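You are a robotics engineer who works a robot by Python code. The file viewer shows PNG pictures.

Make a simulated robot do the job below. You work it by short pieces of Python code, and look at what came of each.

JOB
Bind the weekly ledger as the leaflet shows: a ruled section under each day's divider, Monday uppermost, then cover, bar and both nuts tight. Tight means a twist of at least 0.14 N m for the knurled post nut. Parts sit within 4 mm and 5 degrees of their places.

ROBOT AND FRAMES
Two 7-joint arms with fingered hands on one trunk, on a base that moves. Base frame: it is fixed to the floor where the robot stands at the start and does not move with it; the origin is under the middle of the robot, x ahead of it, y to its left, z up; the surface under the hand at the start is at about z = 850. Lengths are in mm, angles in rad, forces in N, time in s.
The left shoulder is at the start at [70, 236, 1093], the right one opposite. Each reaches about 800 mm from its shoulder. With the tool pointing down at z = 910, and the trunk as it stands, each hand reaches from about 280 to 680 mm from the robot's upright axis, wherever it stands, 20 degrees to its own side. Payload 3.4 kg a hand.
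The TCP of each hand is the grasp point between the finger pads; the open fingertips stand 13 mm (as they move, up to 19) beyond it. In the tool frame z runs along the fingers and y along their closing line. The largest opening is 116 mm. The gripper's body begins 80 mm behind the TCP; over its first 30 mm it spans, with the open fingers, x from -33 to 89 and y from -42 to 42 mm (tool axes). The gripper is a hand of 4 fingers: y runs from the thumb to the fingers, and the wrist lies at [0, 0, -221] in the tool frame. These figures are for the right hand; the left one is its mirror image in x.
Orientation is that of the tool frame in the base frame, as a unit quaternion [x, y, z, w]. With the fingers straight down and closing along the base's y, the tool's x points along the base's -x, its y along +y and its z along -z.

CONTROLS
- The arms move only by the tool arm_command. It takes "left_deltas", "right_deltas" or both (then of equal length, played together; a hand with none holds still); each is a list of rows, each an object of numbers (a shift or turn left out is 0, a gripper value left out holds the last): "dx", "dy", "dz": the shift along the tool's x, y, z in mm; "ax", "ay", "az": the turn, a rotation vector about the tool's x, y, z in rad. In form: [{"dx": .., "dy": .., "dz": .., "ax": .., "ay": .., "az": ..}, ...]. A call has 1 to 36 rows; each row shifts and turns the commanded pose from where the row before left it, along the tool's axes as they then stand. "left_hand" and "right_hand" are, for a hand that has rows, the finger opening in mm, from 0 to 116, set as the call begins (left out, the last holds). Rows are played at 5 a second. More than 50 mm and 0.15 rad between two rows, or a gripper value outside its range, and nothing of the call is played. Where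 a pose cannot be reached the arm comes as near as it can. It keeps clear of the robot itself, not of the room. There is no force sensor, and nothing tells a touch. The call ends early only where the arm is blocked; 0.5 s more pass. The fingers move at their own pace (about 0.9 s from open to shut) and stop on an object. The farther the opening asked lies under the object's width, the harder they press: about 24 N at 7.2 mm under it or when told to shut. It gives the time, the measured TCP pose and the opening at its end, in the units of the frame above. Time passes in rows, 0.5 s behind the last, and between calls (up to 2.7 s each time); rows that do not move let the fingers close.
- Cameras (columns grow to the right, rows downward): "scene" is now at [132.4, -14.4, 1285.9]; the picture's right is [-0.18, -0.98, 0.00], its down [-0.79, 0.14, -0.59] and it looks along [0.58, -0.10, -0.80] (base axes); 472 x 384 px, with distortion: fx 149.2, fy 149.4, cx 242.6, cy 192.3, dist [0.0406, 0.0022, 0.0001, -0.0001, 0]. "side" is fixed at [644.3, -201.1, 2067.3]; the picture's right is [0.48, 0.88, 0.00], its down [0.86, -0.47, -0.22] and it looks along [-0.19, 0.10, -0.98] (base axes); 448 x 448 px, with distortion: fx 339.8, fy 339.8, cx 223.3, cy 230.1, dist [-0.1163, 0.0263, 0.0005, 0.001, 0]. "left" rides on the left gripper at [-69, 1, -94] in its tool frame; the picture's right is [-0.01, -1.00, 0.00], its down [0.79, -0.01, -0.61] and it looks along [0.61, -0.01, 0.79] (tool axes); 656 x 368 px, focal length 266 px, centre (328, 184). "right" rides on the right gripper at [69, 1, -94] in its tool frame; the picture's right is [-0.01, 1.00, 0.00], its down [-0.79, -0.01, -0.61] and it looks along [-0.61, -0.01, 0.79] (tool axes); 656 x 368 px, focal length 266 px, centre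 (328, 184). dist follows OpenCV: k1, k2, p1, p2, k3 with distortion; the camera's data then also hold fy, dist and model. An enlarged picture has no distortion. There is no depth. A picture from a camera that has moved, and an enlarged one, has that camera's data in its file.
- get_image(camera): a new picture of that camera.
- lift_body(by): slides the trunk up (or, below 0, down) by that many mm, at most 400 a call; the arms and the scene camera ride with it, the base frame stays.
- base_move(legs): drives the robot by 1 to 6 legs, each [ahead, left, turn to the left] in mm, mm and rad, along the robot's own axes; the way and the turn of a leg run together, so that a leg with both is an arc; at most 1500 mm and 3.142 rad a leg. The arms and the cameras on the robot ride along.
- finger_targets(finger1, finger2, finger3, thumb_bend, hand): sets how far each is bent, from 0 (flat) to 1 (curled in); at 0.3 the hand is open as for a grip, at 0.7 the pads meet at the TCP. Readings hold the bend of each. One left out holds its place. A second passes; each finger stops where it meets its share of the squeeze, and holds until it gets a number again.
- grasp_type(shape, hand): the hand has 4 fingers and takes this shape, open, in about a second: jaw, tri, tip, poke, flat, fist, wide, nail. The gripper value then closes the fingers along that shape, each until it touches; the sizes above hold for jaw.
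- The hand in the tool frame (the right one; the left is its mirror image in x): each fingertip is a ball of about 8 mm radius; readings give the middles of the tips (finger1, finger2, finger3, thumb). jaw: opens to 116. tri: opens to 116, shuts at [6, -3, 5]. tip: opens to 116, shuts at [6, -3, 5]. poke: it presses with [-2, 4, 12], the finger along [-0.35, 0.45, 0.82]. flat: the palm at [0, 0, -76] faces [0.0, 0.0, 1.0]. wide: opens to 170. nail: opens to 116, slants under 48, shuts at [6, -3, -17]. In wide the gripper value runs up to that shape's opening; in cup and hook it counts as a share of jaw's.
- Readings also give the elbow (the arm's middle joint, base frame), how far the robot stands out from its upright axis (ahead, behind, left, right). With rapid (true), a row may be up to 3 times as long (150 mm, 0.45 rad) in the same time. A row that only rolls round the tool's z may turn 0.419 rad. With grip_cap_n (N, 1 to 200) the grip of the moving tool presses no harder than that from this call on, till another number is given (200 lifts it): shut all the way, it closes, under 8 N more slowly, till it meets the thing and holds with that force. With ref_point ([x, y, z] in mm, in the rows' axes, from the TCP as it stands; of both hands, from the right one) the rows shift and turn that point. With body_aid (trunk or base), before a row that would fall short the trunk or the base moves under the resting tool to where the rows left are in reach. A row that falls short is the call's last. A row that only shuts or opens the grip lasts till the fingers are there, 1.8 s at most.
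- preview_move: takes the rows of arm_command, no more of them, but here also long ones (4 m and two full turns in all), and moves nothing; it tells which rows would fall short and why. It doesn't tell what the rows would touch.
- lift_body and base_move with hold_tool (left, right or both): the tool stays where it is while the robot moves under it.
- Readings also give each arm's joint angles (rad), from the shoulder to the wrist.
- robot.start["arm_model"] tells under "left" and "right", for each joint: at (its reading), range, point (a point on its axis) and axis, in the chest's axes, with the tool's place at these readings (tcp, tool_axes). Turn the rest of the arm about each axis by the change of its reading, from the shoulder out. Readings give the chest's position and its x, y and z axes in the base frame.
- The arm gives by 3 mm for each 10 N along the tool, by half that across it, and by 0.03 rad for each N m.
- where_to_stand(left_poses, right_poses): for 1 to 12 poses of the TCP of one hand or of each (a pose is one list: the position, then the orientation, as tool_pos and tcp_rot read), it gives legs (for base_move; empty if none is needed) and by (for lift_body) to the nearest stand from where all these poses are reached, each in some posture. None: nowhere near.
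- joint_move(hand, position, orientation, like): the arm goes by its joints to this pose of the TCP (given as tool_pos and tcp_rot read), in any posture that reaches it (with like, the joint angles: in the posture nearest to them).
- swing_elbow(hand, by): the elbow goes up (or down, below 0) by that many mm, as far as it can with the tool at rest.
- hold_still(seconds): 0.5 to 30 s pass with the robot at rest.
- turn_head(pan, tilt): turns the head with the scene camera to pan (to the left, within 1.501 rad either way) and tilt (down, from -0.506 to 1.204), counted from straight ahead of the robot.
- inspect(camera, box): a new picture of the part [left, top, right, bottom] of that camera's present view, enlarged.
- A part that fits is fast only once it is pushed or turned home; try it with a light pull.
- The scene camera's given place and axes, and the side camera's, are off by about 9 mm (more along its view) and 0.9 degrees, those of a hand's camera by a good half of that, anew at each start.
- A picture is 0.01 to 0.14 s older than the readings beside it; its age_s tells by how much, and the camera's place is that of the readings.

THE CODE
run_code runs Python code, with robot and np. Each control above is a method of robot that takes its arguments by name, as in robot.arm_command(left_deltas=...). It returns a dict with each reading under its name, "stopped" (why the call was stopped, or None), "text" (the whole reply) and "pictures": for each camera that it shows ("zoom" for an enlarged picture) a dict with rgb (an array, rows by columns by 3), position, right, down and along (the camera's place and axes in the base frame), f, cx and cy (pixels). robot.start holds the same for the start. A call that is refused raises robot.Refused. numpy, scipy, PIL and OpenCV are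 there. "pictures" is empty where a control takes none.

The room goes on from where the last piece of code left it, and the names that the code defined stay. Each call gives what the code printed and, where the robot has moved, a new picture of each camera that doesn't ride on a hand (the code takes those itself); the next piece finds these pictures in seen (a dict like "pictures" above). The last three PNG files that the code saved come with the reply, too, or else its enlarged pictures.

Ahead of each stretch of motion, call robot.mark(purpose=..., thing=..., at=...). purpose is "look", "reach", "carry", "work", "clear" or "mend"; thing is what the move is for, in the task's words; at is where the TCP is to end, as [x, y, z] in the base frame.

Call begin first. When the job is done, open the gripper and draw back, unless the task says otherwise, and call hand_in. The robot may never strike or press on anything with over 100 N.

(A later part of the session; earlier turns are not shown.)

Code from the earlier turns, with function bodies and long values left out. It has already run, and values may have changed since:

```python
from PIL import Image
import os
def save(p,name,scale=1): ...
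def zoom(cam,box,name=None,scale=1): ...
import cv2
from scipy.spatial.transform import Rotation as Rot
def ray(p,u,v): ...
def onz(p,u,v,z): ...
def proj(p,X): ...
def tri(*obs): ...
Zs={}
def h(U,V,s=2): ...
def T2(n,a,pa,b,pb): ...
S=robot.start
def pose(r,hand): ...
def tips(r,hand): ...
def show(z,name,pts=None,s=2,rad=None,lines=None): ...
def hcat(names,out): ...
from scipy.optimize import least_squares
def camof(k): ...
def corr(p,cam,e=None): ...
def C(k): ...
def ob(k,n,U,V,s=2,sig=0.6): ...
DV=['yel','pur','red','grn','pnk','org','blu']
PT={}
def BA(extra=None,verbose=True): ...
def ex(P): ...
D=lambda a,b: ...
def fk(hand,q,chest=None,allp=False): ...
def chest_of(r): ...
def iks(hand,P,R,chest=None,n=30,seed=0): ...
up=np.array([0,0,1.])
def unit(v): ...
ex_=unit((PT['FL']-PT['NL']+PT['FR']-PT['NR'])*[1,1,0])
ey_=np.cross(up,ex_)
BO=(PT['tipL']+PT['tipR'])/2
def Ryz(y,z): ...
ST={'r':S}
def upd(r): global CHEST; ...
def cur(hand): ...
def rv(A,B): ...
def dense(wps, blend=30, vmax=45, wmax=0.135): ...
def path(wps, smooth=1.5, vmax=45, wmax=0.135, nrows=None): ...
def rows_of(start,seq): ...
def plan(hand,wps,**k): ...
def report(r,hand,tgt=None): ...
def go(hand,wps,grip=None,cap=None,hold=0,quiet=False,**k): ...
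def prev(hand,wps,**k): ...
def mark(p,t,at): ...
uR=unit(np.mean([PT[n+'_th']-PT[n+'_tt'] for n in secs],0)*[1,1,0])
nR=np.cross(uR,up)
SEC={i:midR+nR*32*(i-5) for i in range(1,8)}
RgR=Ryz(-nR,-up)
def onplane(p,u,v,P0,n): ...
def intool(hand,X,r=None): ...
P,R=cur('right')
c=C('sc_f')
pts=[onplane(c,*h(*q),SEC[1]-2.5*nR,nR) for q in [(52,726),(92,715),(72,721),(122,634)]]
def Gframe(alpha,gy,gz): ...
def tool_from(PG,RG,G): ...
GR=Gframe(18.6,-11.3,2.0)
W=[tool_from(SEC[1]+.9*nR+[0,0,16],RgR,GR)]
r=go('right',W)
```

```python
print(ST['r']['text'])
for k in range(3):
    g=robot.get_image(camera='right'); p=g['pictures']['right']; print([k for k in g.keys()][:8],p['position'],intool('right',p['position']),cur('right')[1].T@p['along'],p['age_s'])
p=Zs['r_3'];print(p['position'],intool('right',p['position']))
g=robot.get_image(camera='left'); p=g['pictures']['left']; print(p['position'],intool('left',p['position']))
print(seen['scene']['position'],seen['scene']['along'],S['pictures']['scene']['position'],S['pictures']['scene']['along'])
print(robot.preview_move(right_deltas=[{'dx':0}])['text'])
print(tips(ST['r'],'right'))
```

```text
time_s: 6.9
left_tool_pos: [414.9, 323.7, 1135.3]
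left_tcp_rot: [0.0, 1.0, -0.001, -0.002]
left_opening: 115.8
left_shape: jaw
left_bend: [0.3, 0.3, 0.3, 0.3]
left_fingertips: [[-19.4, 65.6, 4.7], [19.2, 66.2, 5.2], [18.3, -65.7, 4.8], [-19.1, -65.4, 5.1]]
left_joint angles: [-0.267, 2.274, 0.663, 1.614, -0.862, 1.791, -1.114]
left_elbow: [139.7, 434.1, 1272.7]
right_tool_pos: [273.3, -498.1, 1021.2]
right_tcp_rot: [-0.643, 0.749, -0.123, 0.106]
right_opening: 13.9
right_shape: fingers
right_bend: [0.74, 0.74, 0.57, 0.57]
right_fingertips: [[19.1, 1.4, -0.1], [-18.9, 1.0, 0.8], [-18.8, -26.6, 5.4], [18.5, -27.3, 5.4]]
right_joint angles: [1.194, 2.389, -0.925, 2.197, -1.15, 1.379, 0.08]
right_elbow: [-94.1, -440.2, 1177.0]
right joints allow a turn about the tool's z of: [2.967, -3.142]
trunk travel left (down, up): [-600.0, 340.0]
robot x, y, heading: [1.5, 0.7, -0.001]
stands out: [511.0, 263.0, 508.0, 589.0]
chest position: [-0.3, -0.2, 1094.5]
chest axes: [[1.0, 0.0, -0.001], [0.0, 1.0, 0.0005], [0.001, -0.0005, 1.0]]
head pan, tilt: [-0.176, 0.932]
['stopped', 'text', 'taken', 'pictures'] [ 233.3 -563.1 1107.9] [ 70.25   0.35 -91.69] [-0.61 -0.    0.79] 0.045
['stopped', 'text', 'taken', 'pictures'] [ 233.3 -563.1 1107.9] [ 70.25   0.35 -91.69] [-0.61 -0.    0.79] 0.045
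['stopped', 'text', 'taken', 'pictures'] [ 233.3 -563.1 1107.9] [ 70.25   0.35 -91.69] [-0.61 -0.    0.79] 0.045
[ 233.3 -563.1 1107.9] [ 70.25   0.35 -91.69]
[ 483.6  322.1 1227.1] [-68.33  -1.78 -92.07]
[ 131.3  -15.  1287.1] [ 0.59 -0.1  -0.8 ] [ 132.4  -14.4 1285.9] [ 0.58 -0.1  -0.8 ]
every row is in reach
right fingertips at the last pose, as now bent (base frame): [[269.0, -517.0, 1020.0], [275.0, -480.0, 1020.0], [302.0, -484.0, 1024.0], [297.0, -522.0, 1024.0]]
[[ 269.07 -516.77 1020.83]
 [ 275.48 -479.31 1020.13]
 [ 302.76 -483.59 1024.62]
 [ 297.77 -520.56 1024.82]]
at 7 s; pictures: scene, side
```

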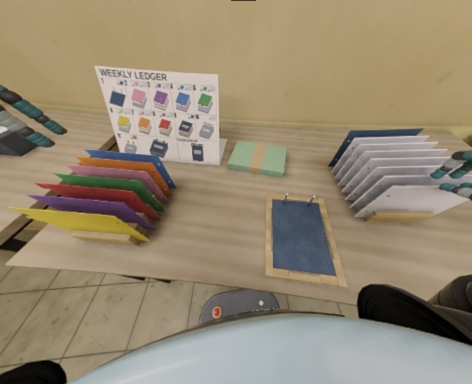

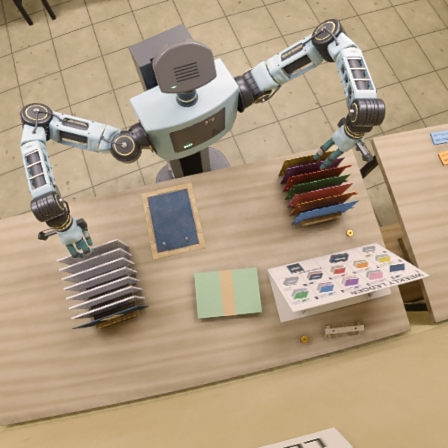

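```python
def Rcam(p):
    R=np.stack([p['right'],p['down'],p['along']],1); u,_,vt=np.linalg.svd(R); return u@vt
# hand cameras in the tool frame
r1pose=(np.array([281.1,-504.0,1042.3]),Rot.from_quat([-0.648,0.762,0.002,0.002]).as_matrix())
c=C('r_1'); HC={'right':(r1pose[1].T@(c['position']-r1pose[0]),r1pose[1].T@Rcam(c))}
c=C('l_div'); P,R=pose(S,'left'); HC['left']=(R.T@(c['position']-P),R.T@Rcam(c))
print(HC)
CMD={'left':(np.array([415.5,324.1,1134.7]),Rot.from_quat([0,1,-0.001,-0.001]).as_matrix()),'right':pose(ST['r'],'right')}
CMD['right']=(CMD['right'][0]-np.array([.4,.8,0]),CMD['right'][1])
def cur(hand): return CMD[hand]
def hcam(hand,p,at=None):
    P,R=at or CMD[hand]; q=dict(p); q['position']=P+R@HC[hand][0]; q['right'],q['down'],q['along']=(R@HC[hand][1]).T; return q
def hpic(hand,box=None):
    p=robot.get_image(camera=hand)['pictures'][hand] if box is None else zoom(hand,box)
    return hcam(hand,p)
def ctips(hand): P,R=CMD[hand]; return np.array(ST['r'][hand+'_fingertips'])@R.T+P
LOG=[]
def go(hand,wps,grip=None,cap=None,hold=0,quiet=False,gain=.25,**k):
    s=CMD[hand]; seq=path([s]+list(wps),**k); rows=rows_of(s,seq)+[{'dx':0.}]*hold
    for i in range(0,len(rows),36):
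        a={hand+'_deltas':rows[i:i+36]}
        if grip is not None: a[hand+'_hand']=float(grip)
        if cap is not None: a['grip_cap_n']=cap
        r=upd(robot.arm_command(**a))
        if r['stopped']: break
    if not quiet or r['stopped']: report(r,hand,wps[-1])
    M=pose(r,hand); T=wps[-1]
    LOG.append((hand,T[:2],M,r[hand+'_joint angles']))
    if r['stopped']: CMD[hand]=M; print(r['text'][:400])
    else: CMD[hand]=(T[0]+gain*(M[0]-T[0]),T[1]@Rot.from_rotvec(gain*rv(T[1],M[1])).as_matrix())
    return r
c=hcam('right',Zs['r_3'])
for q in [(625,5),(656,5),(640,566),(654,566),(465,5),(492,5),(559,540),(572,540)]:
    X=onz(c,*h(*q),1006.4); print(q,(X-SEC[1])@nR,(X-SEC[1])@uR)
print((ctips('right')-SEC[1])@nR)
show(c,'a.png',ctips('right'),rad=8)
```

```text
{'right': (array([ 66.25,  -2.52, -89.82]), array([[-0.  , -0.8 , -0.6 ],
       [ 1.  ,  0.  , -0.  ],
       [ 0.01, -0.6 ,  0.8 ]])), 'left': (array([ -72.38,    1.56, -104.65]), array([[-0.  ,  0.79,  0.61],
       [-1.  , -0.  ,  0.  ],
       [ 0.  , -0.61,  0.79]]))}
(625, 5) 4.074329600181136 -59.221915873844225
(656, 5) -1.4486825309775222 -59.338577096880876
(640, 566) 3.909926772163249 106.71426126342894
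(654, 566) -1.391537474295014 103.95896822626696
(465, 5) 35.82500265563509 -58.55125423796047
(492, 5) 30.049114822913666 -58.673256892071414
(559, 540) 36.139869405342274 106.4197170476486
(572, 540) 30.50834984337942 103.75584431690713
[-11.33 -10.86  16.76  17.61]
at 7 s; pictures: a.png
```

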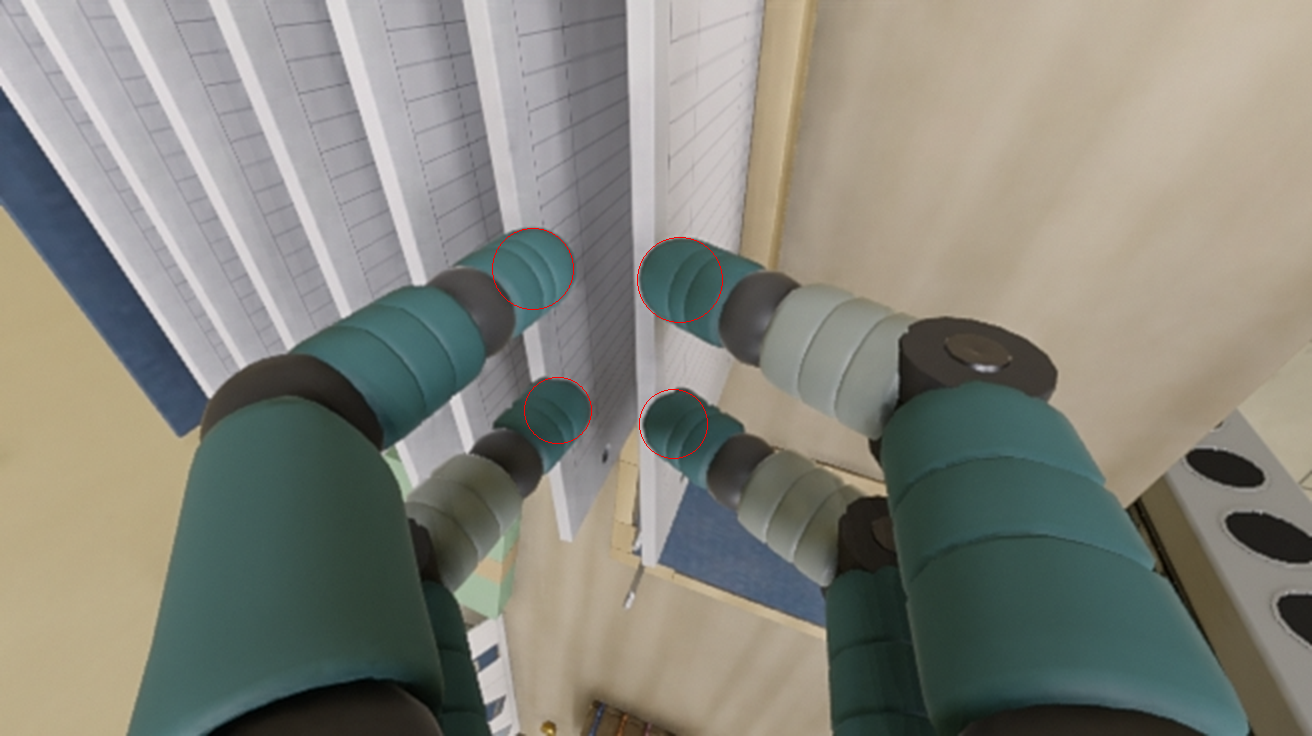

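```python
P,R=cur('right')
r=go('right',[(P-0.7*nR-[0,0,33],R,.4)])
c=hpic('right'); show(c,'a.png',ctips('right'),rad=8,s=1.5)
r=upd(robot.finger_targets(finger1=0.775,finger2=0.775,finger3=0.72,thumb_bend=0.72,hand='right'))
print(r['right_bend'],r['right_fingertips'],r['right_opening']); report(r,'right',cur('right'))
print((np.array(r['right_fingertips'])-GR[0])@GR[1])
print((ctips('right')-SEC[1])@nR,ctips('right')[:,2])
c=hpic('right'); show(c,'b.png',ctips('right'),rad=8,s=1.5)
```

```text
right t=8.2 P=[ 272.6 -499.5  986. ] open=13.9 q=[ 1.2   2.41 -1.04  2.25 -1.21  1.28  0.07] elbow=[ -99.  -434.8 1176.9] chest=[  -0.3   -0.1 1094.5] err=[ 0.39 -0.71 -2.2 ] [1.5  1.29 0.21] mrad
[0.75, 0.75, 0.65, 0.69] [[18.7, 0.5, -1.8], [-18.4, 0.7, -1.6], [-18.7, -14.9, 7.2], [18.3, -13.9, 7.2]] 1.4
right t=9.2 P=[ 273.9 -498.8  987.3] open=1.4 q=[ 1.2   2.41 -1.04  2.25 -1.21  1.28  0.07] elbow=[ -99.  -436.8 1177.7] chest=[   2.5    0.5 1094.6] err=[ 1.59  0.17 -0.35] [-5.11 -1.36  2.06] mrad
[[ 18.7   12.4    0.16]
 [-18.4   12.52   0.42]
 [-18.7   -5.07   3.78]
 [ 18.3   -4.12   4.1 ]]
[-11.6  -11.92   5.67   4.92] [989.18 988.96 985.61 985.26]
at 9 s; pictures: scene, side, a.png, b.png
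```

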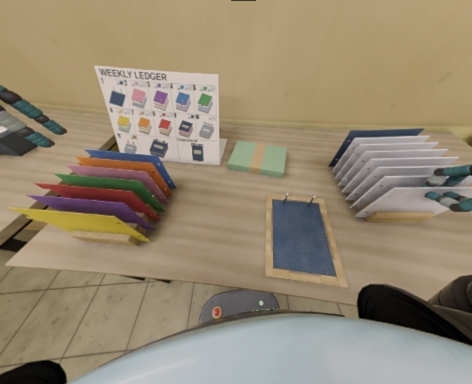

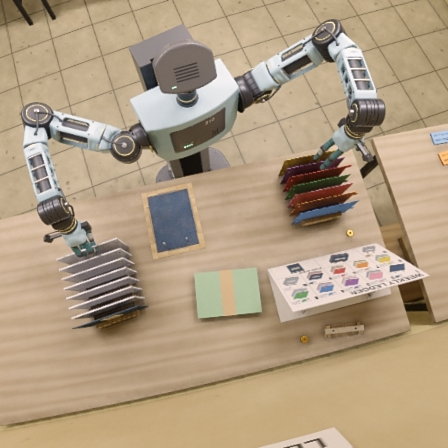

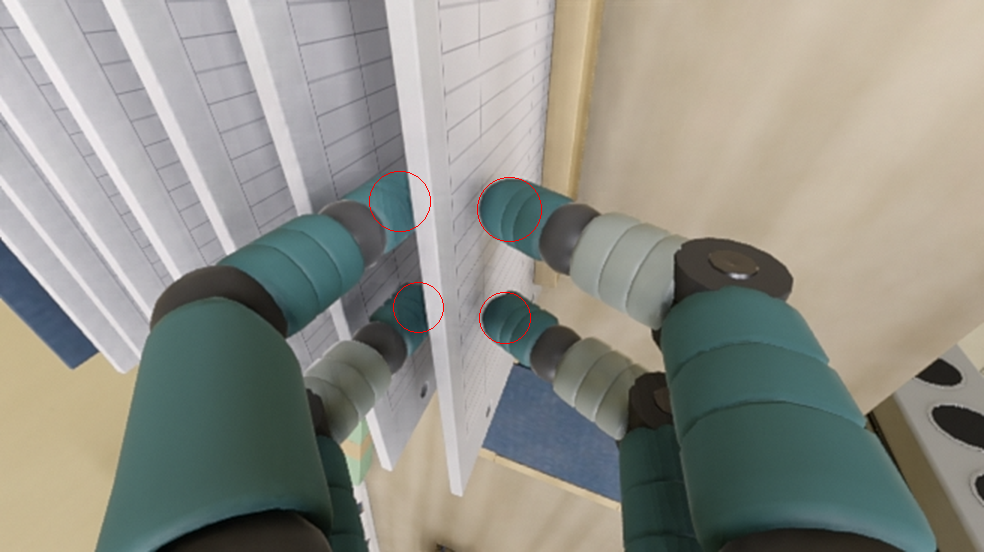

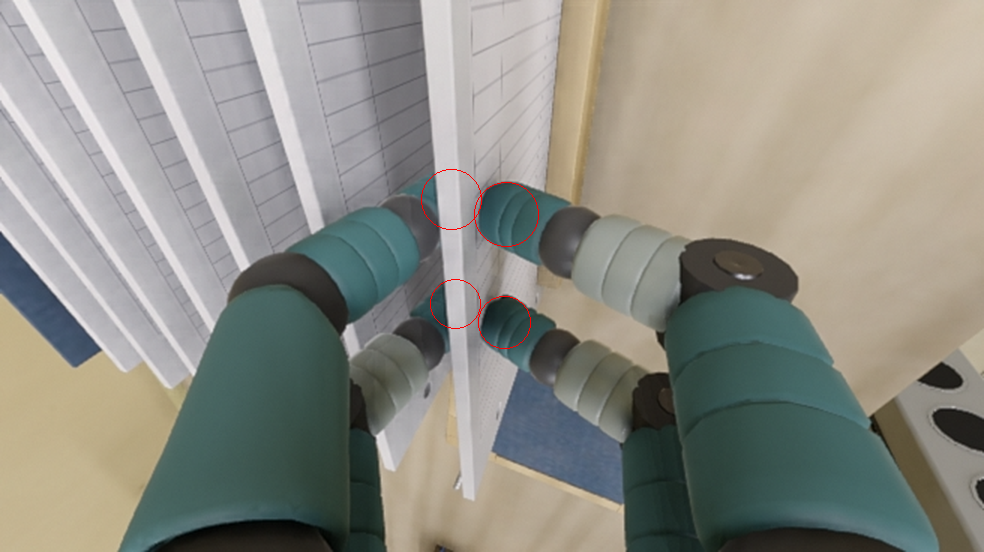

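```python
mark('carry','ruled section',BO-93*ex_-55*ey_)
P,R=cur('right')
r=go('right',[(P+2*nR+[0,0,20],R,.4),(P+2*nR+[0,0,75],R,.6)])
print(r['right_bend'],r['right_fingertips'],r['right_opening'])
c=hpic('right'); show(c,'a.png',ctips('right'),rad=8,s=1.5)
Zs['sc_t']=zoom('scene',[335,110,472,235],'b.png',2)
Zs['si_t']=zoom('side',[50,215,160,325],'c.png',2)
```

```text
right t=10.8 P=[ 274.3 -498.6 1061.5] open=0.8 q=[ 1.16  2.35 -0.78  2.11 -1.09  1.5   0.09] elbow=[ -85.7 -445.3 1184.5] chest=[  -0.    -0.1 1093.7] err=[ 0.02  0.68 -1.15] [1.12 0.96 0.16] mrad
[0.75, 0.76, 0.65, 0.69] [[19.2, 0.2, -0.2], [-18.9, -0.5, -2.2], [-18.7, -14.9, 7.2], [18.6, -13.4, 6.6]] 0.8
at 11 s; pictures: scene, side, a.png, b.png, c.png
```

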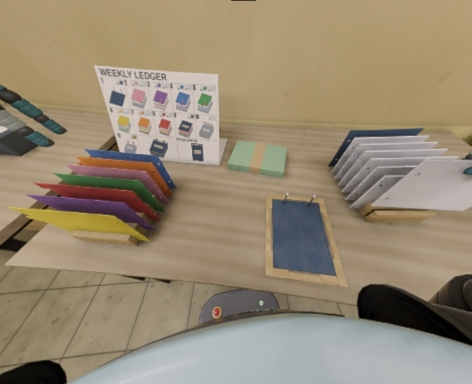

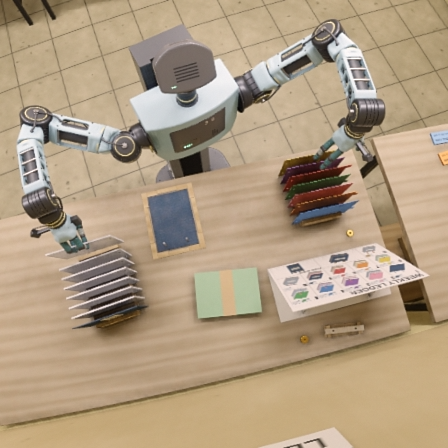

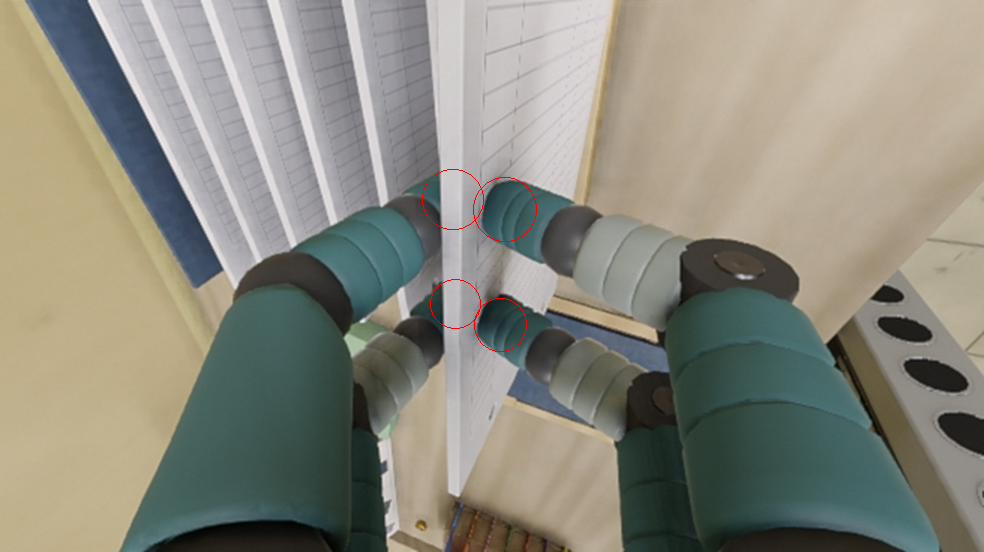

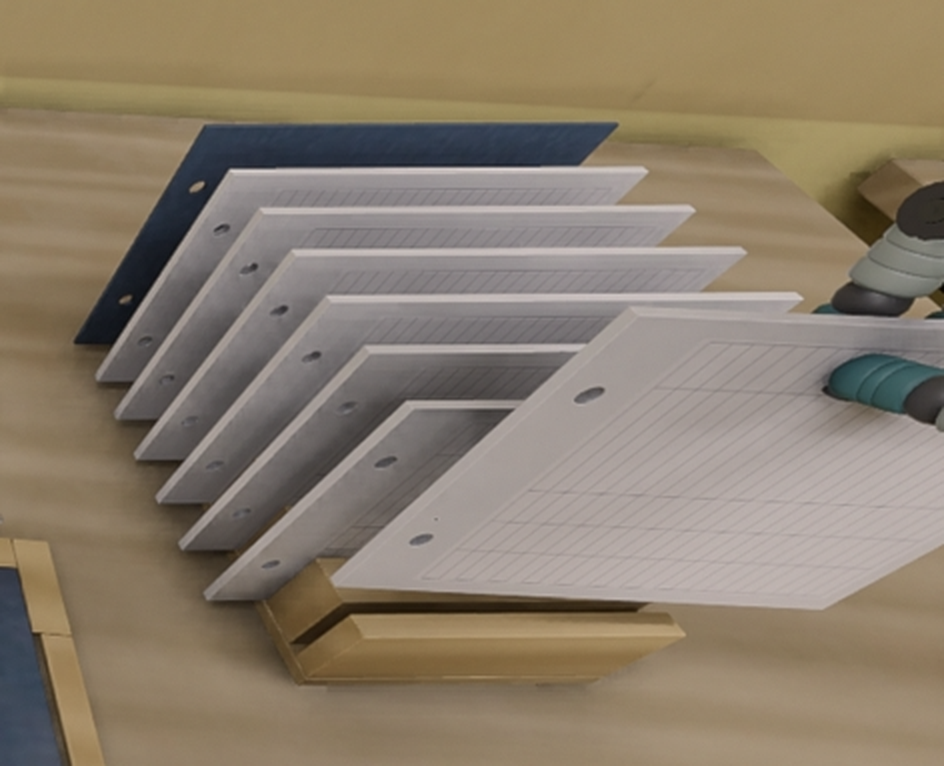

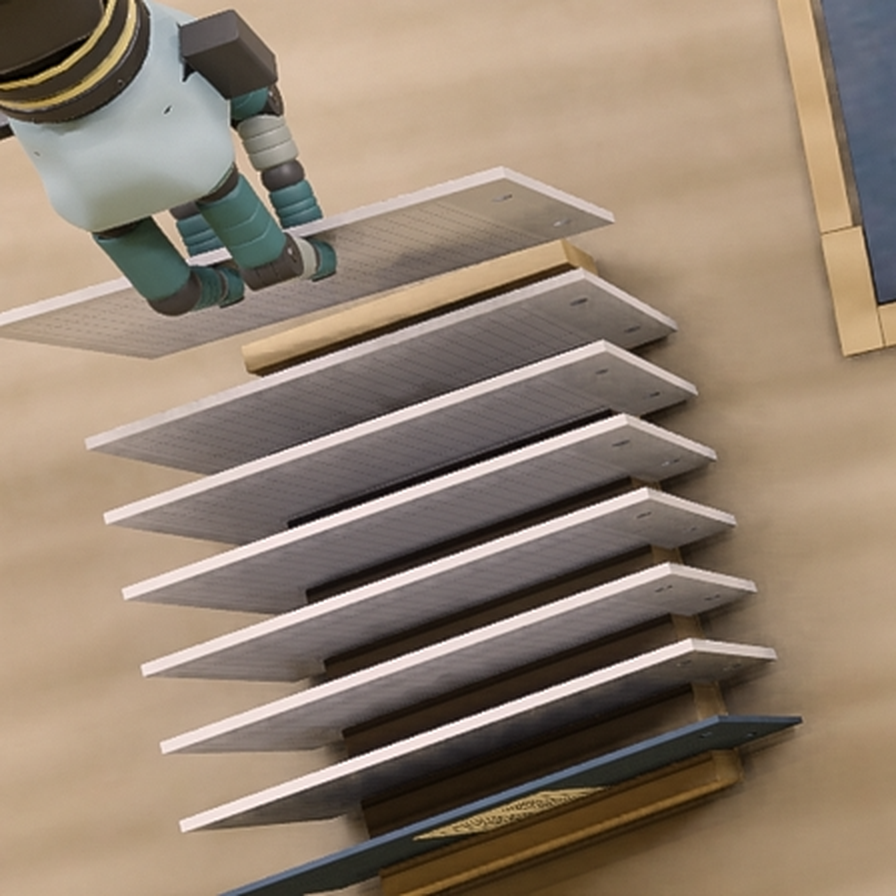

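```python
SC0=C('sc_base')
def scam(p):
    q=dict(p)
    for k in ['position','right','down','along']: q[k]=SCP[k]
    return q
SCP={k:SC0[k].copy() for k in ['position','right','down','along']}
def gray(p): return cv2.cvtColor(p['rgb'].astype(np.uint8),cv2.COLOR_RGB2GRAY).astype(np.float32)
def shift(ref,new,u,v,w=14,s=8):
    a=gray(ref);b=gray(new);u=int(round(u));v=int(round(v))
    if min(u,v)<w+s or u+w+s>=a.shape[1] or v+w+s>=a.shape[0]: return None
    t=a[v-w:v+w+1,u-w:u+w+1]; m=cv2.matchTemplate(b[v-w-s:v+w+s+1,u-w-s:u+w+s+1],t,cv2.TM_CCOEFF_NORMED)
    j,i=np.unravel_index(m.argmax(),m.shape)
    if not(0<i<2*s and 0<j<2*s): return None
    f=lambda l,c,r:.5*(l-r)/(l-2*c+r)
    return i-s+f(*m[j,i-1:i+2]),j-s+f(*m[j-1:j+2,i]),m.max()
n=zoom('scene',[250,180,360,295])
for q in [(221,95),(602,126),(750,707),(212,641),(365,84),(547,100)]: print(np.array(shift(Zs['sc_base'],n,*h(*q))))
n=zoom('side',[130,170,220,270])
for q in [(258,799),(727,694),(149,214),(598,117)]: print(np.array(shift(Zs['si_base'],n,*h(*q))))
E_=13.
def fitpose(obs,P0,R0):
    def f(x):
        R=R0@Rot.from_rotvec(x[3:]/100).as_matrix();P=P0+x[:3]
        return np.concatenate([proj(c,R@np.array(m,float)+P)[0]-np.array(uv) for c,m,uv in obs])
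    s=least_squares(f,np.zeros(6)); return P0+s.x[:3],R0@Rot.from_rotvec(s.x[3:]/100).as_matrix(),s.fun
a=scam(Zs['sc_t']);b=C('si_t')
obs=[(a,(E_,-74,0),h(636,315)),(a,(E_,74,0),h(338,587)),(a,(E_-210,74,0),h(823,608)),(a,(0,-40,0),h(589,395)),(a,(0,40,0),h(421,540)),(b,(E_,-74,0),h(503,167)),(b,(E_,74,0),h(613,213)),(b,(E_-210,74,-5),h(152,358))]
Pp,Rp,e=fitpose(obs,SEC[1]+92*uR,np.stack([uR,-up,-nR],1)); print(Pp,e); 
def inhand(hand,Pp,Rp): P,R=CMD[hand]; return R.T@(Pp-P),R.T@Rp
IH=inhand('right',Pp,Rp); print(IH, np.degrees(np.arctan2(IH[1][1,1],IH[1][2,1])))
```

```text
[-0.37 -0.42  0.9 ]
[-0.89 -0.08  0.96]
[-1.24 -0.85  0.97]
[-0.72 -0.85  0.98]
[-0.77  0.06  0.94]
[-0.98 -0.1   0.96]
[ 0.04 -0.    0.98]
[-0.01  0.01  0.99]
[ 0.01 -0.01  0.99]
[-0.03  0.02  0.99]
[ 292.99 -408.92 1006.68] [ 0.85 -0.16 -0.84  0.22  0.69  0.55 -0.38  0.22  0.58  0.06  0.86  0.41  0.17 -0.01  0.53  0.99]
(array([-91.91,  13.24,  54.41]), array([[-1.  , -0.02, -0.06],
       [-0.06,  0.39,  0.92],
       [ 0.  ,  0.92, -0.39]])) 22.67088555547123
at 11 s; pictures: 058_zoom.png, 059_zoom.png
```

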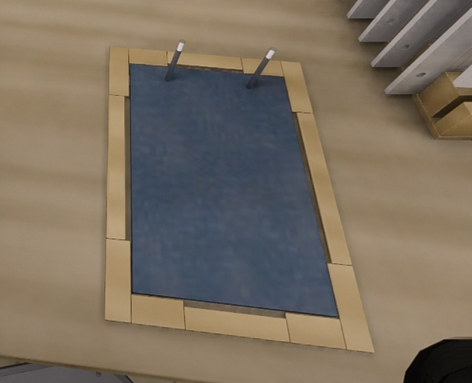

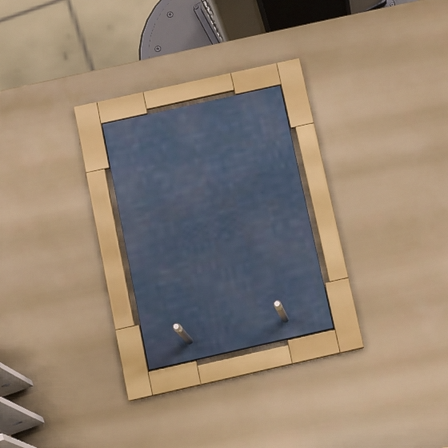

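```python
divs=['yel','pur','grn','pnk','org','blu']
uL=unit(np.mean([PT[n+'_th']-PT[n+'_tt'] for n in divs],0)*[1,1,0]); nL=np.cross(up,uL)
DIV={n:PT[n+'_th']-105*uL for n in DV}
print(uL,nL,[round((DIV[n]-DIV['yel'])@nL,1) for n in DV],[round((DIV[n]-DIV['yel'])@uL,1) for n in DV])
sd_=corr(S['pictures']['side'],'side')
print('chest',[onz(sd_,*q,z) for q,z in [((161,160),1000),((233,131),1000),((161,160),950),((175,128),1200),((222,107),1200)]])
print('leaflet',tri((corr(S['pictures']['scene'],'scene'),94,65),(sd_,429,275)),tri((corr(S['pictures']['scene'],'scene'),218,74),(sd_,293,312)),tri((corr(S['pictures']['scene'],'scene'),221,165),(sd_,267,269)))
INR=set(range(2,9)); INL=set(DV); STACK=[853.6]
def obstacles():
    B={}
    AR=np.stack([uR,nR,up],1);AL=np.stack([uL,nL,up],1);AB=np.stack([ex_,ey_,up],1)
    for i in INR:
        m=SEC[1]+nR*(32*(i-1)+.9); B['sec%d'%i]=(np.array([m[0],m[1],932+(3 if i==8 else 0)]),AR,np.array([108,2.6,74.5+(3 if i==8 else 0)]))
    m=SEC[1]+nR*112; B['rackR']=(np.array([m[0],m[1],878]),AR,np.array([68,130,28]))
    for n in INL:
        m=DIV[n]-6*uL; B[n]=(np.array([m[0],m[1],932]),AL,np.array([111,1,74.7]))
    m=DIV['grn']; B['rackL']=(np.array([m[0],m[1],878]),AL,np.array([68,114,28]))
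    for s in (-1,1):
        m=BO+s*40*ey_; B['post%d'%s]=(np.array([m[0],m[1],884]),AB,np.array([3,3,34.4]))
    m=BO-92*ex_; B['stack']=(np.array([m[0],m[1],850]),AB,np.array([108,77,STACK[0]-850]))
    B['table']=(np.array([500,-200,800.]),AB,np.array([900,900,50.]))
    B['chest']=(np.array([0,0,1090.]),np.eye(3),np.array([125,175,140.]))
    return B
def sdist(X,b):
    q=np.abs((X-b[0])@b[1])-b[2]; return np.linalg.norm(np.maximum(q,0),axis=1)+np.minimum(q.max(1),0)
def platepts(L=210,W=148,t=5,e=13,tab=0):
    return np.array([(x,y,z) for x in np.linspace(e,e-L-tab,22) for y in np.linspace(-W/2,W/2,15) for z in (0,-t)])
def handspheres(hand,tp=None):
    tp=np.array(ST['r'][hand+'_fingertips']) if tp is None else np.array(tp); s=1 if hand=='right' else -1; out=[]
    for i,t in enumerate(tp):
        sg=1 if i<2 else -1; ty=t[1]*sg
        pip=np.array([t[0],sg*(45+(ty-16)*.62),-36.]); base=np.array([t[0],sg*30,-80.])
        for k in np.linspace(0,1,6): out.append((*(t+(pip-t)*k),8.3+3*k))
        for k in np.linspace(0,1,4): out.append((*(pip+(base-pip)*k),12))
    for z in (-105,-125,-150,-185,-221):
        out.append((0,0,z,47))
    out.append((s*72,0,-100,22))
    return np.array(out)
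def clear(hand,wps,IH=None,pp=None,tp=None,start=None,skip=(),lim=25,**k):
    s=start or CMD[hand]; seq=path([s]+list(wps),nrows=60,**k); B=obstacles(); hs=handspheres(hand,tp); res={}
    for j,(P,R) in enumerate(seq):
        sets=[('hand',hs[:,:3]@R.T+P,hs[:,3])]
        if IH is not None: sets.append(('plate',(pp@IH[1].T+IH[0])@R.T+P,0))
        for nm,X,rad in sets:
            for b in B:
                if b in skip: continue
                d=(sdist(X,B[b])-rad).min()
                if d<res.get((nm,b),(1e9,))[0]: res[(nm,b)]=(round(float(d),1),j)
    print({k:v for k,v in res.items() if v[0]<lim})
def RB(roll=0,side=0,yaw=0):
    # plate orientation over the binder; roll>0: hole end lower
    return np.stack([ex_,ey_,up],1)@Rot.from_euler('ZYX',[yaw,roll,side],degrees=True).as_matrix()
def toolfor(Pp,Rp,IH): R=Rp@IH[1].T; return Pp-R@IH[0],R
T=toolfor(BO+[0,0,32],RB(0),IH)
P,R=cur('right')
mid=(P+(T[0]-P)*.35+[-5,0,25],R@Rot.from_rotvec(rv(R,T[1])*.3).as_matrix())
mid2=(T[0]+[0,0,45]+(P-T[0])*.1,R@Rot.from_rotvec(rv(R,T[1])*.9).as_matrix())
for W in ([T],[mid,mid2,T]):
    clear('right',W,IH,platepts(),lim=60); prev('right',W)
```

```text
[-0.27 -0.96  0.  ] [ 0.96 -0.27  0.  ] [np.float64(0.0), np.float64(32.0), np.float64(64.1), np.float64(96.0), np.float64(128.0), np.float64(159.8), np.float64(191.2)] [np.float64(0.0), np.float64(-0.3), np.float64(-0.1), np.float64(-0.1), np.float64(0.1), np.float64(0.3), np.float64(0.9)]
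chest [array([ 117.08, -151.34, 1000.  ]), array([ 139.76,  118.25, 1000.  ]), array([  92.28, -149.03,  950.  ]), array([ 145.9 ,  -81.84, 1200.  ]), array([ 150.63,   68.89, 1200.  ])]
leaflet (array([ 864.8 ,  365.92, 1117.14]), [0.4, 0.4]) (array([ 754.5 ,  -37.7 , 1115.98]), [0.2, 0.2]) (array([607.32,  -0.91, 856.34]), [3.0, 3.0])
{('hand', 'sec2'): (8.9, 33), ('hand', 'sec3'): (39.0, 31), ('plate', 'sec2'): (28.5, 4), ('plate', 'sec3'): (55.0, 30), ('plate', 'rackR'): (17.3, 5), ('plate', 'post-1'): (27.1, 59), ('plate', 'post1'): (27.1, 59), ('plate', 'stack'): (40.3, 37), ('plate', 'table'): (31.1, 25), ('plate', 'chest'): (55.7, 50)}
17 rows: every row is in reach
right fingertips at the last pose, as now bent (base frame): [[249.0, -263.0, 954.0], [285.0, -274.0, 954.0], [287.0, -273.0, 938.0], [250.0, -261.0, 938.0]]
{('hand', 'sec2'): (26.8, 39), ('hand', 'sec3'): (54.3, 37), ('plate', 'sec2'): (28.9, 0), ('plate', 'rackR'): (20.3, 4), ('plate', 'post-1'): (27.1, 59), ('plate', 'post1'): (27.1, 59), ('plate', 'table'): (53.9, 19), ('plate', 'chest'): (47.5, 45)}
17 rows: every row is in reach
right fingertips at the last pose, as now bent (base frame): [[249.0, -263.0, 954.0], [286.0, -274.0, 954.0], [287.0, -272.0, 938.0], [251.0, -261.0, 938.0]]
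at 11 s; pictures: scene, side
```

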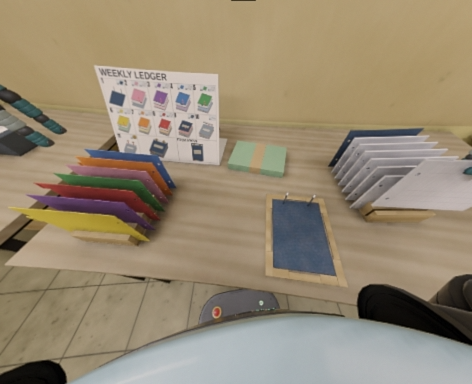

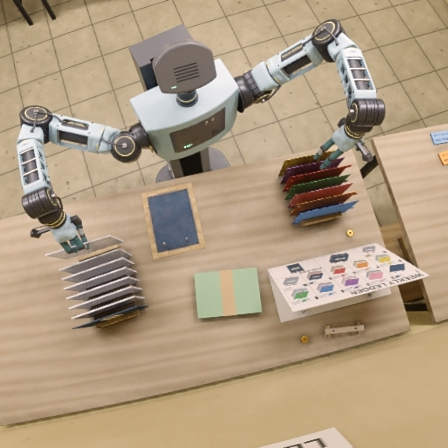

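```python
T=toolfor(BO+[0,0,45],RB(0),IH)
r=go('right',[mid,(mid2[0]+[0,0,5],mid2[1]),T],wmax=.11)
print(r['right_bend'],r['right_fingertips'],r['right_opening'])
c=hpic('right'); show(c,'a.png',ctips('right'),rad=8,s=1.5)
Zs['sc_t']=zoom('scene',[240,150,400,290],'b.png',2)
Zs['si_t']=zoom('side',[120,165,225,270],'c.png',2)
```

```text
right t=15.7 P=[ 267.2 -266.1  966.1] open=0.9 q=[ 0.9   2.32 -1.35  2.38 -0.1   1.07  1.12] elbow=[ -58.  -453.5 1199.6] chest=[   0.1    0.2 1093.8] err=[-0.53  0.98 -1.03] [-10.01  -0.32   1.22] mrad
[0.75, 0.76, 0.64, 0.69] [[19.2, 0.2, -0.2], [-18.9, -1.7, -2.3], [-18.7, -16.4, 5.6], [18.6, -13.4, 6.6]] 0.9
at 16 s; pictures: scene, side, a.png, b.png, c.png
```

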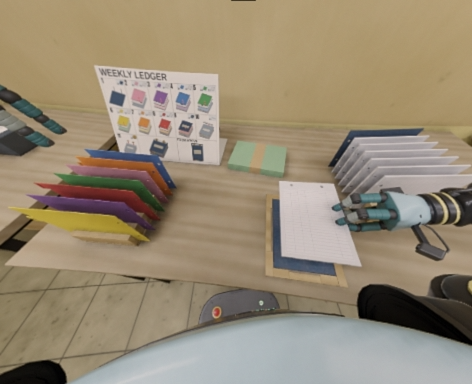

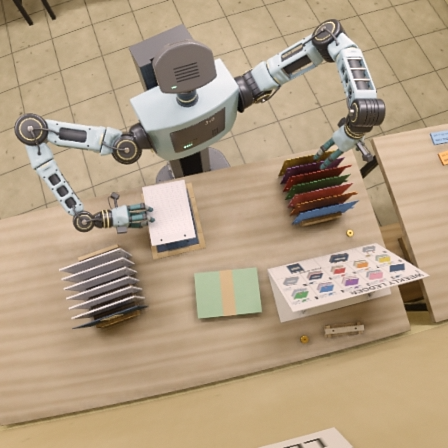

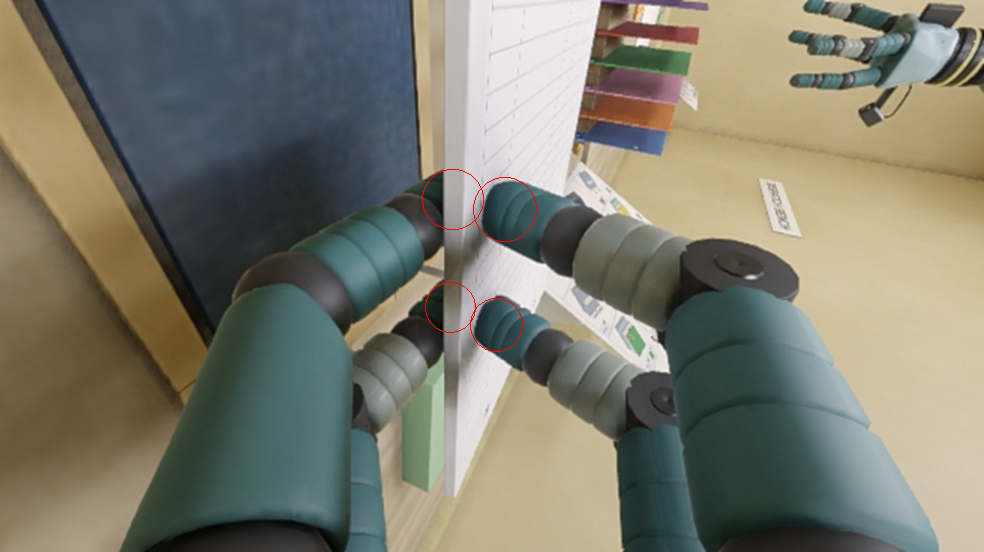

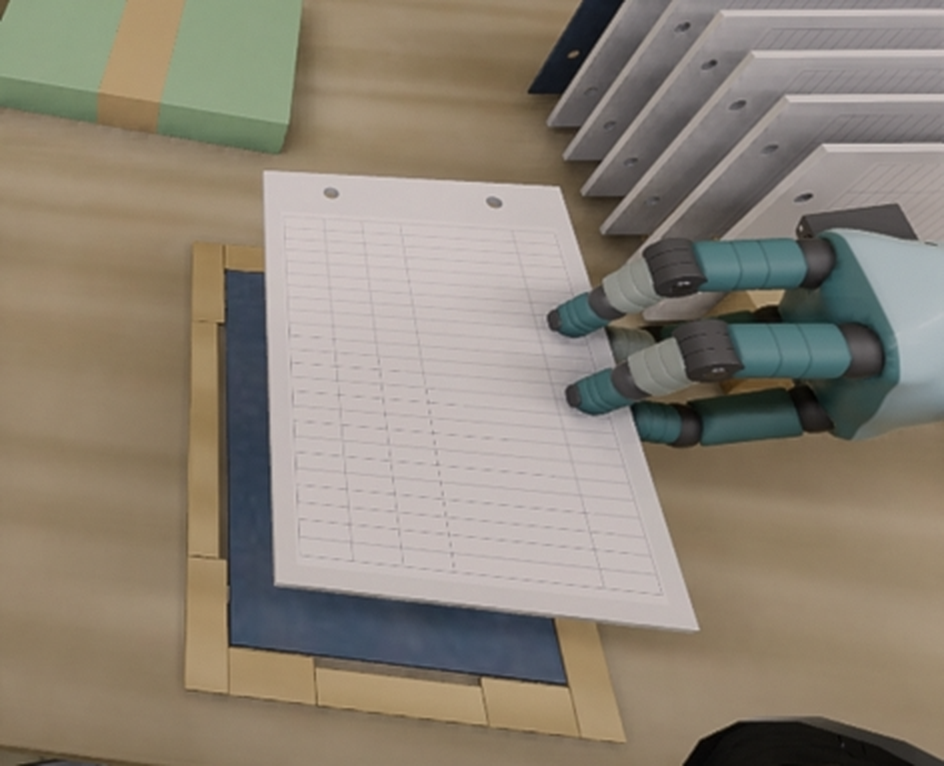

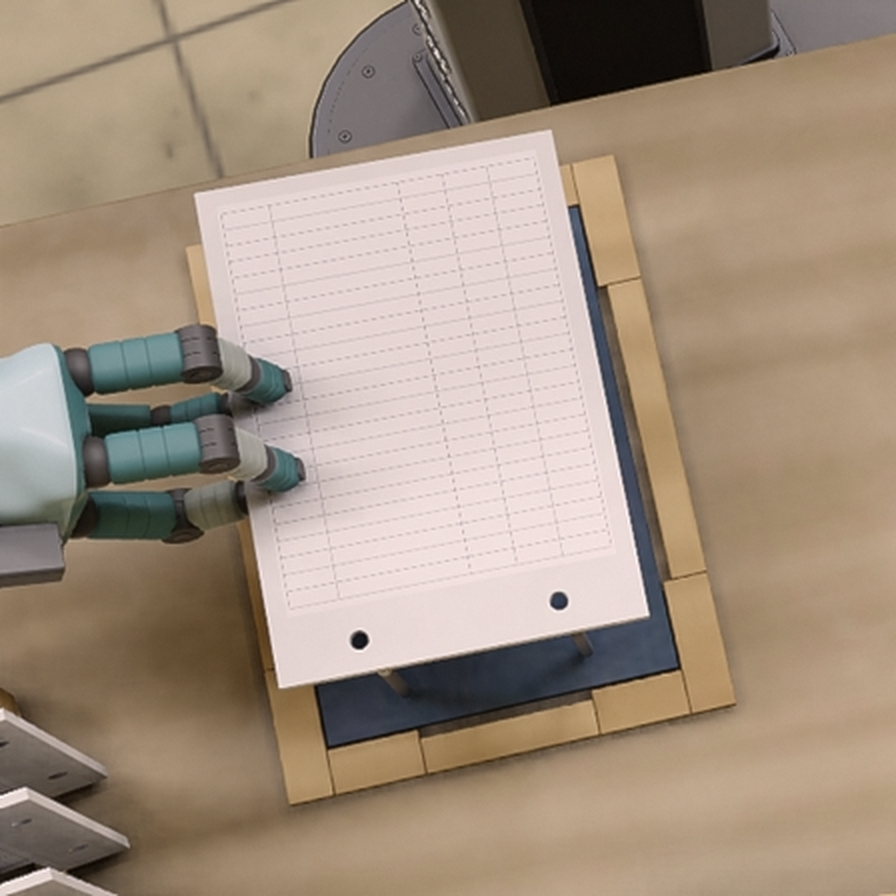

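```python
from scipy.ndimage import map_coordinates, gaussian_filter1d
REFS=[]
def addref(p,uvs,z=856): REFS.append((p,[onz(p,u,v,z) for u,v in uvs]))
addref(scam(Zs['sc_base']),[h(*q) for q in [(221,95),(602,126),(750,707),(212,641),(261,128),(569,154),(679,635),(267,586),(250,192),(220,190),(592,225),(626,226),(252,480),(214,478),(662,527),(706,531),(370,604),(371,658),(574,627),(581,685),(336,104),(486,117),(263,646),(692,699)]])
def register(pics,verbose=False):
    base=dict(pics[0]); base.update({k:SC0[k] for k in SCP}); M=[]
    for p in pics:
        p=dict(p); p.update({k:SC0[k] for k in SCP}); H,W=p['rgb'].shape[:2]
        for ref,Xs in REFS:
            s=p['f']/ref['f']; A=np.array([[s,0,p['cx']-s*ref['cx']],[0,s,p['cy']-s*ref['cy']]])
            src=ref['rgb'].astype(np.uint8)
            if s<.9: src=cv2.GaussianBlur(src,(0,0),.45/s)
            w={'rgb':cv2.warpAffine(src,A,(W,H),flags=cv2.INTER_CUBIC)}
            for X in Xs:
                uv=A@np.r_[proj(ref,X)[0],1]; d=shift(w,p,*uv,w=int(7*max(1,s)**.7),s=5)
                if d is not None and d[2]>.88: M.append((p,X,uv+d[:2]))
    def f(x):
        e=x*[1,1,1,1e-3,1e-3,1e-3]
        return np.concatenate([(proj(corr(p,'scene',e),X)[0]-uv)/.25 for p,X,uv in M]+[x/np.array([1,1,.7,1.5,1.5,1.])])
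    s=least_squares(f,np.zeros(6),loss='cauchy')
    q=corr(base,'scene',s.x*[1,1,1,1e-3,1e-3,1e-3])
    for k in SCP: SCP[k]=q[k]
    if verbose or len(M)<5: print('reg',len(M),s.x,'med res px',np.median(np.abs(s.fun[:-6]))*.25 if M else None)
    return [scam(p) for p in pics]
a,=register([Zs['sc_t']],True)
addref(a,[h(*q) for q in [(283,152),(289,122),(157,133),(99,122),(160,104),(100,93),(529,93)]],z=865)
def sample(p,uv):
    im=p['rgb'].astype(float); return np.stack([map_coordinates(im[...,k],[uv[...,1],uv[...,0]],order=1,mode='nearest') for k in range(3)],-1)
def model_edges(L=210,W=148,e=13,hr=4,outline=True,holes=True,tabside=False):
    M=[]
    if outline:
        for x in np.linspace(e-6,e-L+6,24):
            M+=[((x,W/2,0),(0,1,0),1.),((x,-W/2,0),(0,-1,0),1.)]
        for y in np.linspace(-W/2+6,W/2-6,16):
            M+=[((e,y,0),(1,0,0),1.),((e-L,y,0),(-1,0,0),1.)]
    if holes:
        for s in (-40,40):
            for t in np.linspace(0,2*np.pi,20,endpoint=False):
                d=np.array([np.cos(t),np.sin(t),0]); M.append((np.array([0,s,0])+hr*d,-d,2.))
    return np.array([m[0] for m in M],float),np.array([m[1] for m in M],float),np.array([m[2] for m in M])
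def find_edges(p,P,R,mod,kmm):
    X=mod[0]@R.T+P; N=mod[1]@R.T; Tn=np.cross(N,R[:,2]); uv=proj(p,X); t=proj(p,X+.1*Tn)-uv; n0=(proj(p,X+.1*N)-uv)
    n=np.stack([t[:,1],-t[:,0]],1); n/=np.linalg.norm(n,axis=1)[:,None]; n*=np.sign((n*n0).sum(1))[:,None]
    sc=np.median((n*n0).sum(1))*10; k=max(2.2,kmm*sc); ss=np.arange(-k,k+.01,.25)
    pr=sample(p,uv[:,None]+n[:,None]*ss[None,:,None]); g=np.linalg.norm(gaussian_filter1d(pr,2,axis=1,order=1),axis=2)*4
    H,W=p['rgb'].shape[:2]; out=[]
    for i in range(len(X)):
        if not(k+1<uv[i,0]<W-k-2 and k+1<uv[i,1]<H-k-2): continue
        gi=g[i]; m=gi.max()
        if m<6: continue
        pk=[j for j in range(1,len(ss)-1) if gi[j]>=gi[j-1] and gi[j]>gi[j+1] and gi[j]>(.6 if kmm>2.6 else .45)*m]
        if not pk: continue
        j=pk[0]; o=ss[j]+.25*.5*(gi[j-1]-gi[j+1])/(gi[j-1]-2*gi[j]+gi[j+1])
        out.append((i,uv[i]+n[i]*o,n[i]))
    return out,sc
def refine(pics,P,R,dims=None,ks=(9,6,4,2.5,1.5,1.2),verbose=True):
    dims=dims or {}
    for kmm in ks:
        mod=model_edges(holes=kmm<=2.6,**dims); Ds=[]
        for p in pics:
            o,sc=find_edges(p,P,R,mod,kmm)
            if len(o)>3: Ds.append((p,np.array([a[0] for a in o]),np.array([a[1] for a in o]),np.array([a[2] for a in o]),sc))
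        def f(x):
            Rn=R@Rot.from_rotvec(x[3:]/100).as_matrix(); X=mod[0]@Rn.T+P+x[:3]
            return np.concatenate([((proj(p,X[i])-uv)*n).sum(1)/sc*mod[2][i] for p,i,uv,n,sc in Ds]+[x*.02])
        s=least_squares(f,np.zeros(6),loss='cauchy',f_scale=max(.4,kmm/4))
        P=P+s.x[:3];R=R@Rot.from_rotvec(s.x[3:]/100).as_matrix()
    if verbose: print('fit n=%d med=%.2f inl=%.2f'%(len(s.fun),np.median(np.abs(s.fun)),np.mean(np.abs(s.fun)<.8)))
    return P,R
AB=np.stack([ex_,ey_,up],1)
def rel(P,R):
    e=Rot.from_matrix(AB.T@R).as_euler('ZYX',degrees=True)
    print('holes vs post tips: R',(P-40*R[:,1]-(BO-40*ey_))@AB,'L',(P+40*R[:,1]-(BO+40*ey_))@AB,'yaw,roll,side',e); return e
def outline(P,R,L=210,W=148,e=13,hr=4,**k):
    Ls=[[P+R@np.array(m) for m in [(e,W/2,0),(e,-W/2,0),(e-L,-W/2,0),(e-L,W/2,0),(e,W/2,0)]]]
    for s in (-40,40): Ls.append([P+R@np.array([hr*np.cos(t),s+hr*np.sin(t),0]) for t in np.linspace(0,6.284,20)])
    return Ls
def shots():
    a1=zoom('scene',[240,150,400,290]);a2=zoom('scene',[262,165,340,228]);b1=zoom('side',[120,165,225,270]);b2=zoom('side',[140,205,215,280])
    a1,a2=register([a1,a2]); return [a1,corr(b1,'side'),a2,corr(b2,'side')]
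def panel(pics,P,R,dims=None,name='a.png',s=1.5):
    for i,p in enumerate(pics): show(p,'t%d.png'%i,[BO+40*ey_,BO-40*ey_],s=s,rad=1.8,lines=outline(P,R,**(dims or {})) if P is not None else None)
    hcat(['t%d.png'%i for i in range(len(pics))],name)
    for i in range(len(pics)): os.remove('t%d.png'%i)
def platenow(hand,IH): P,R=CMD[hand]; return P+R@IH[0],R@IH[1]
pics=shots()
Pp,Rp=refine(pics,*platenow('right',IH)); rel(Pp,Rp)
panel(pics[:2],Pp,Rp,name='a.png');panel(pics[2:],Pp,Rp,name='b.png')
IH=inhand('right',Pp,Rp); print(IH, np.degrees(np.arctan2(IH[1][1,1],IH[1][2,1])))
z=zoom('right',[480,100,560,180]); Image.fromarray(z['rgb']).rotate(-90,expand=True).save('c.png')
```

```text
reg 14 [ 0.21 -0.08 -0.77 -0.53  0.29 -0.16] med res px 0.09389227806741474
fit n=406 med=0.37 inl=0.83
holes vs post tips: R [-2.23 -1.05 41.5 ] L [-1.07 -1.2  36.81] yaw,roll,side [-0.86  0.36 -3.36]
(array([-90.14,   7.73,  55.31]), array([[-1.  , -0.03, -0.06],
       [-0.07,  0.33,  0.94],
       [-0.01,  0.94, -0.33]])) 19.40708895020349
at 16 s; pictures: a.png, b.png, c.png
```

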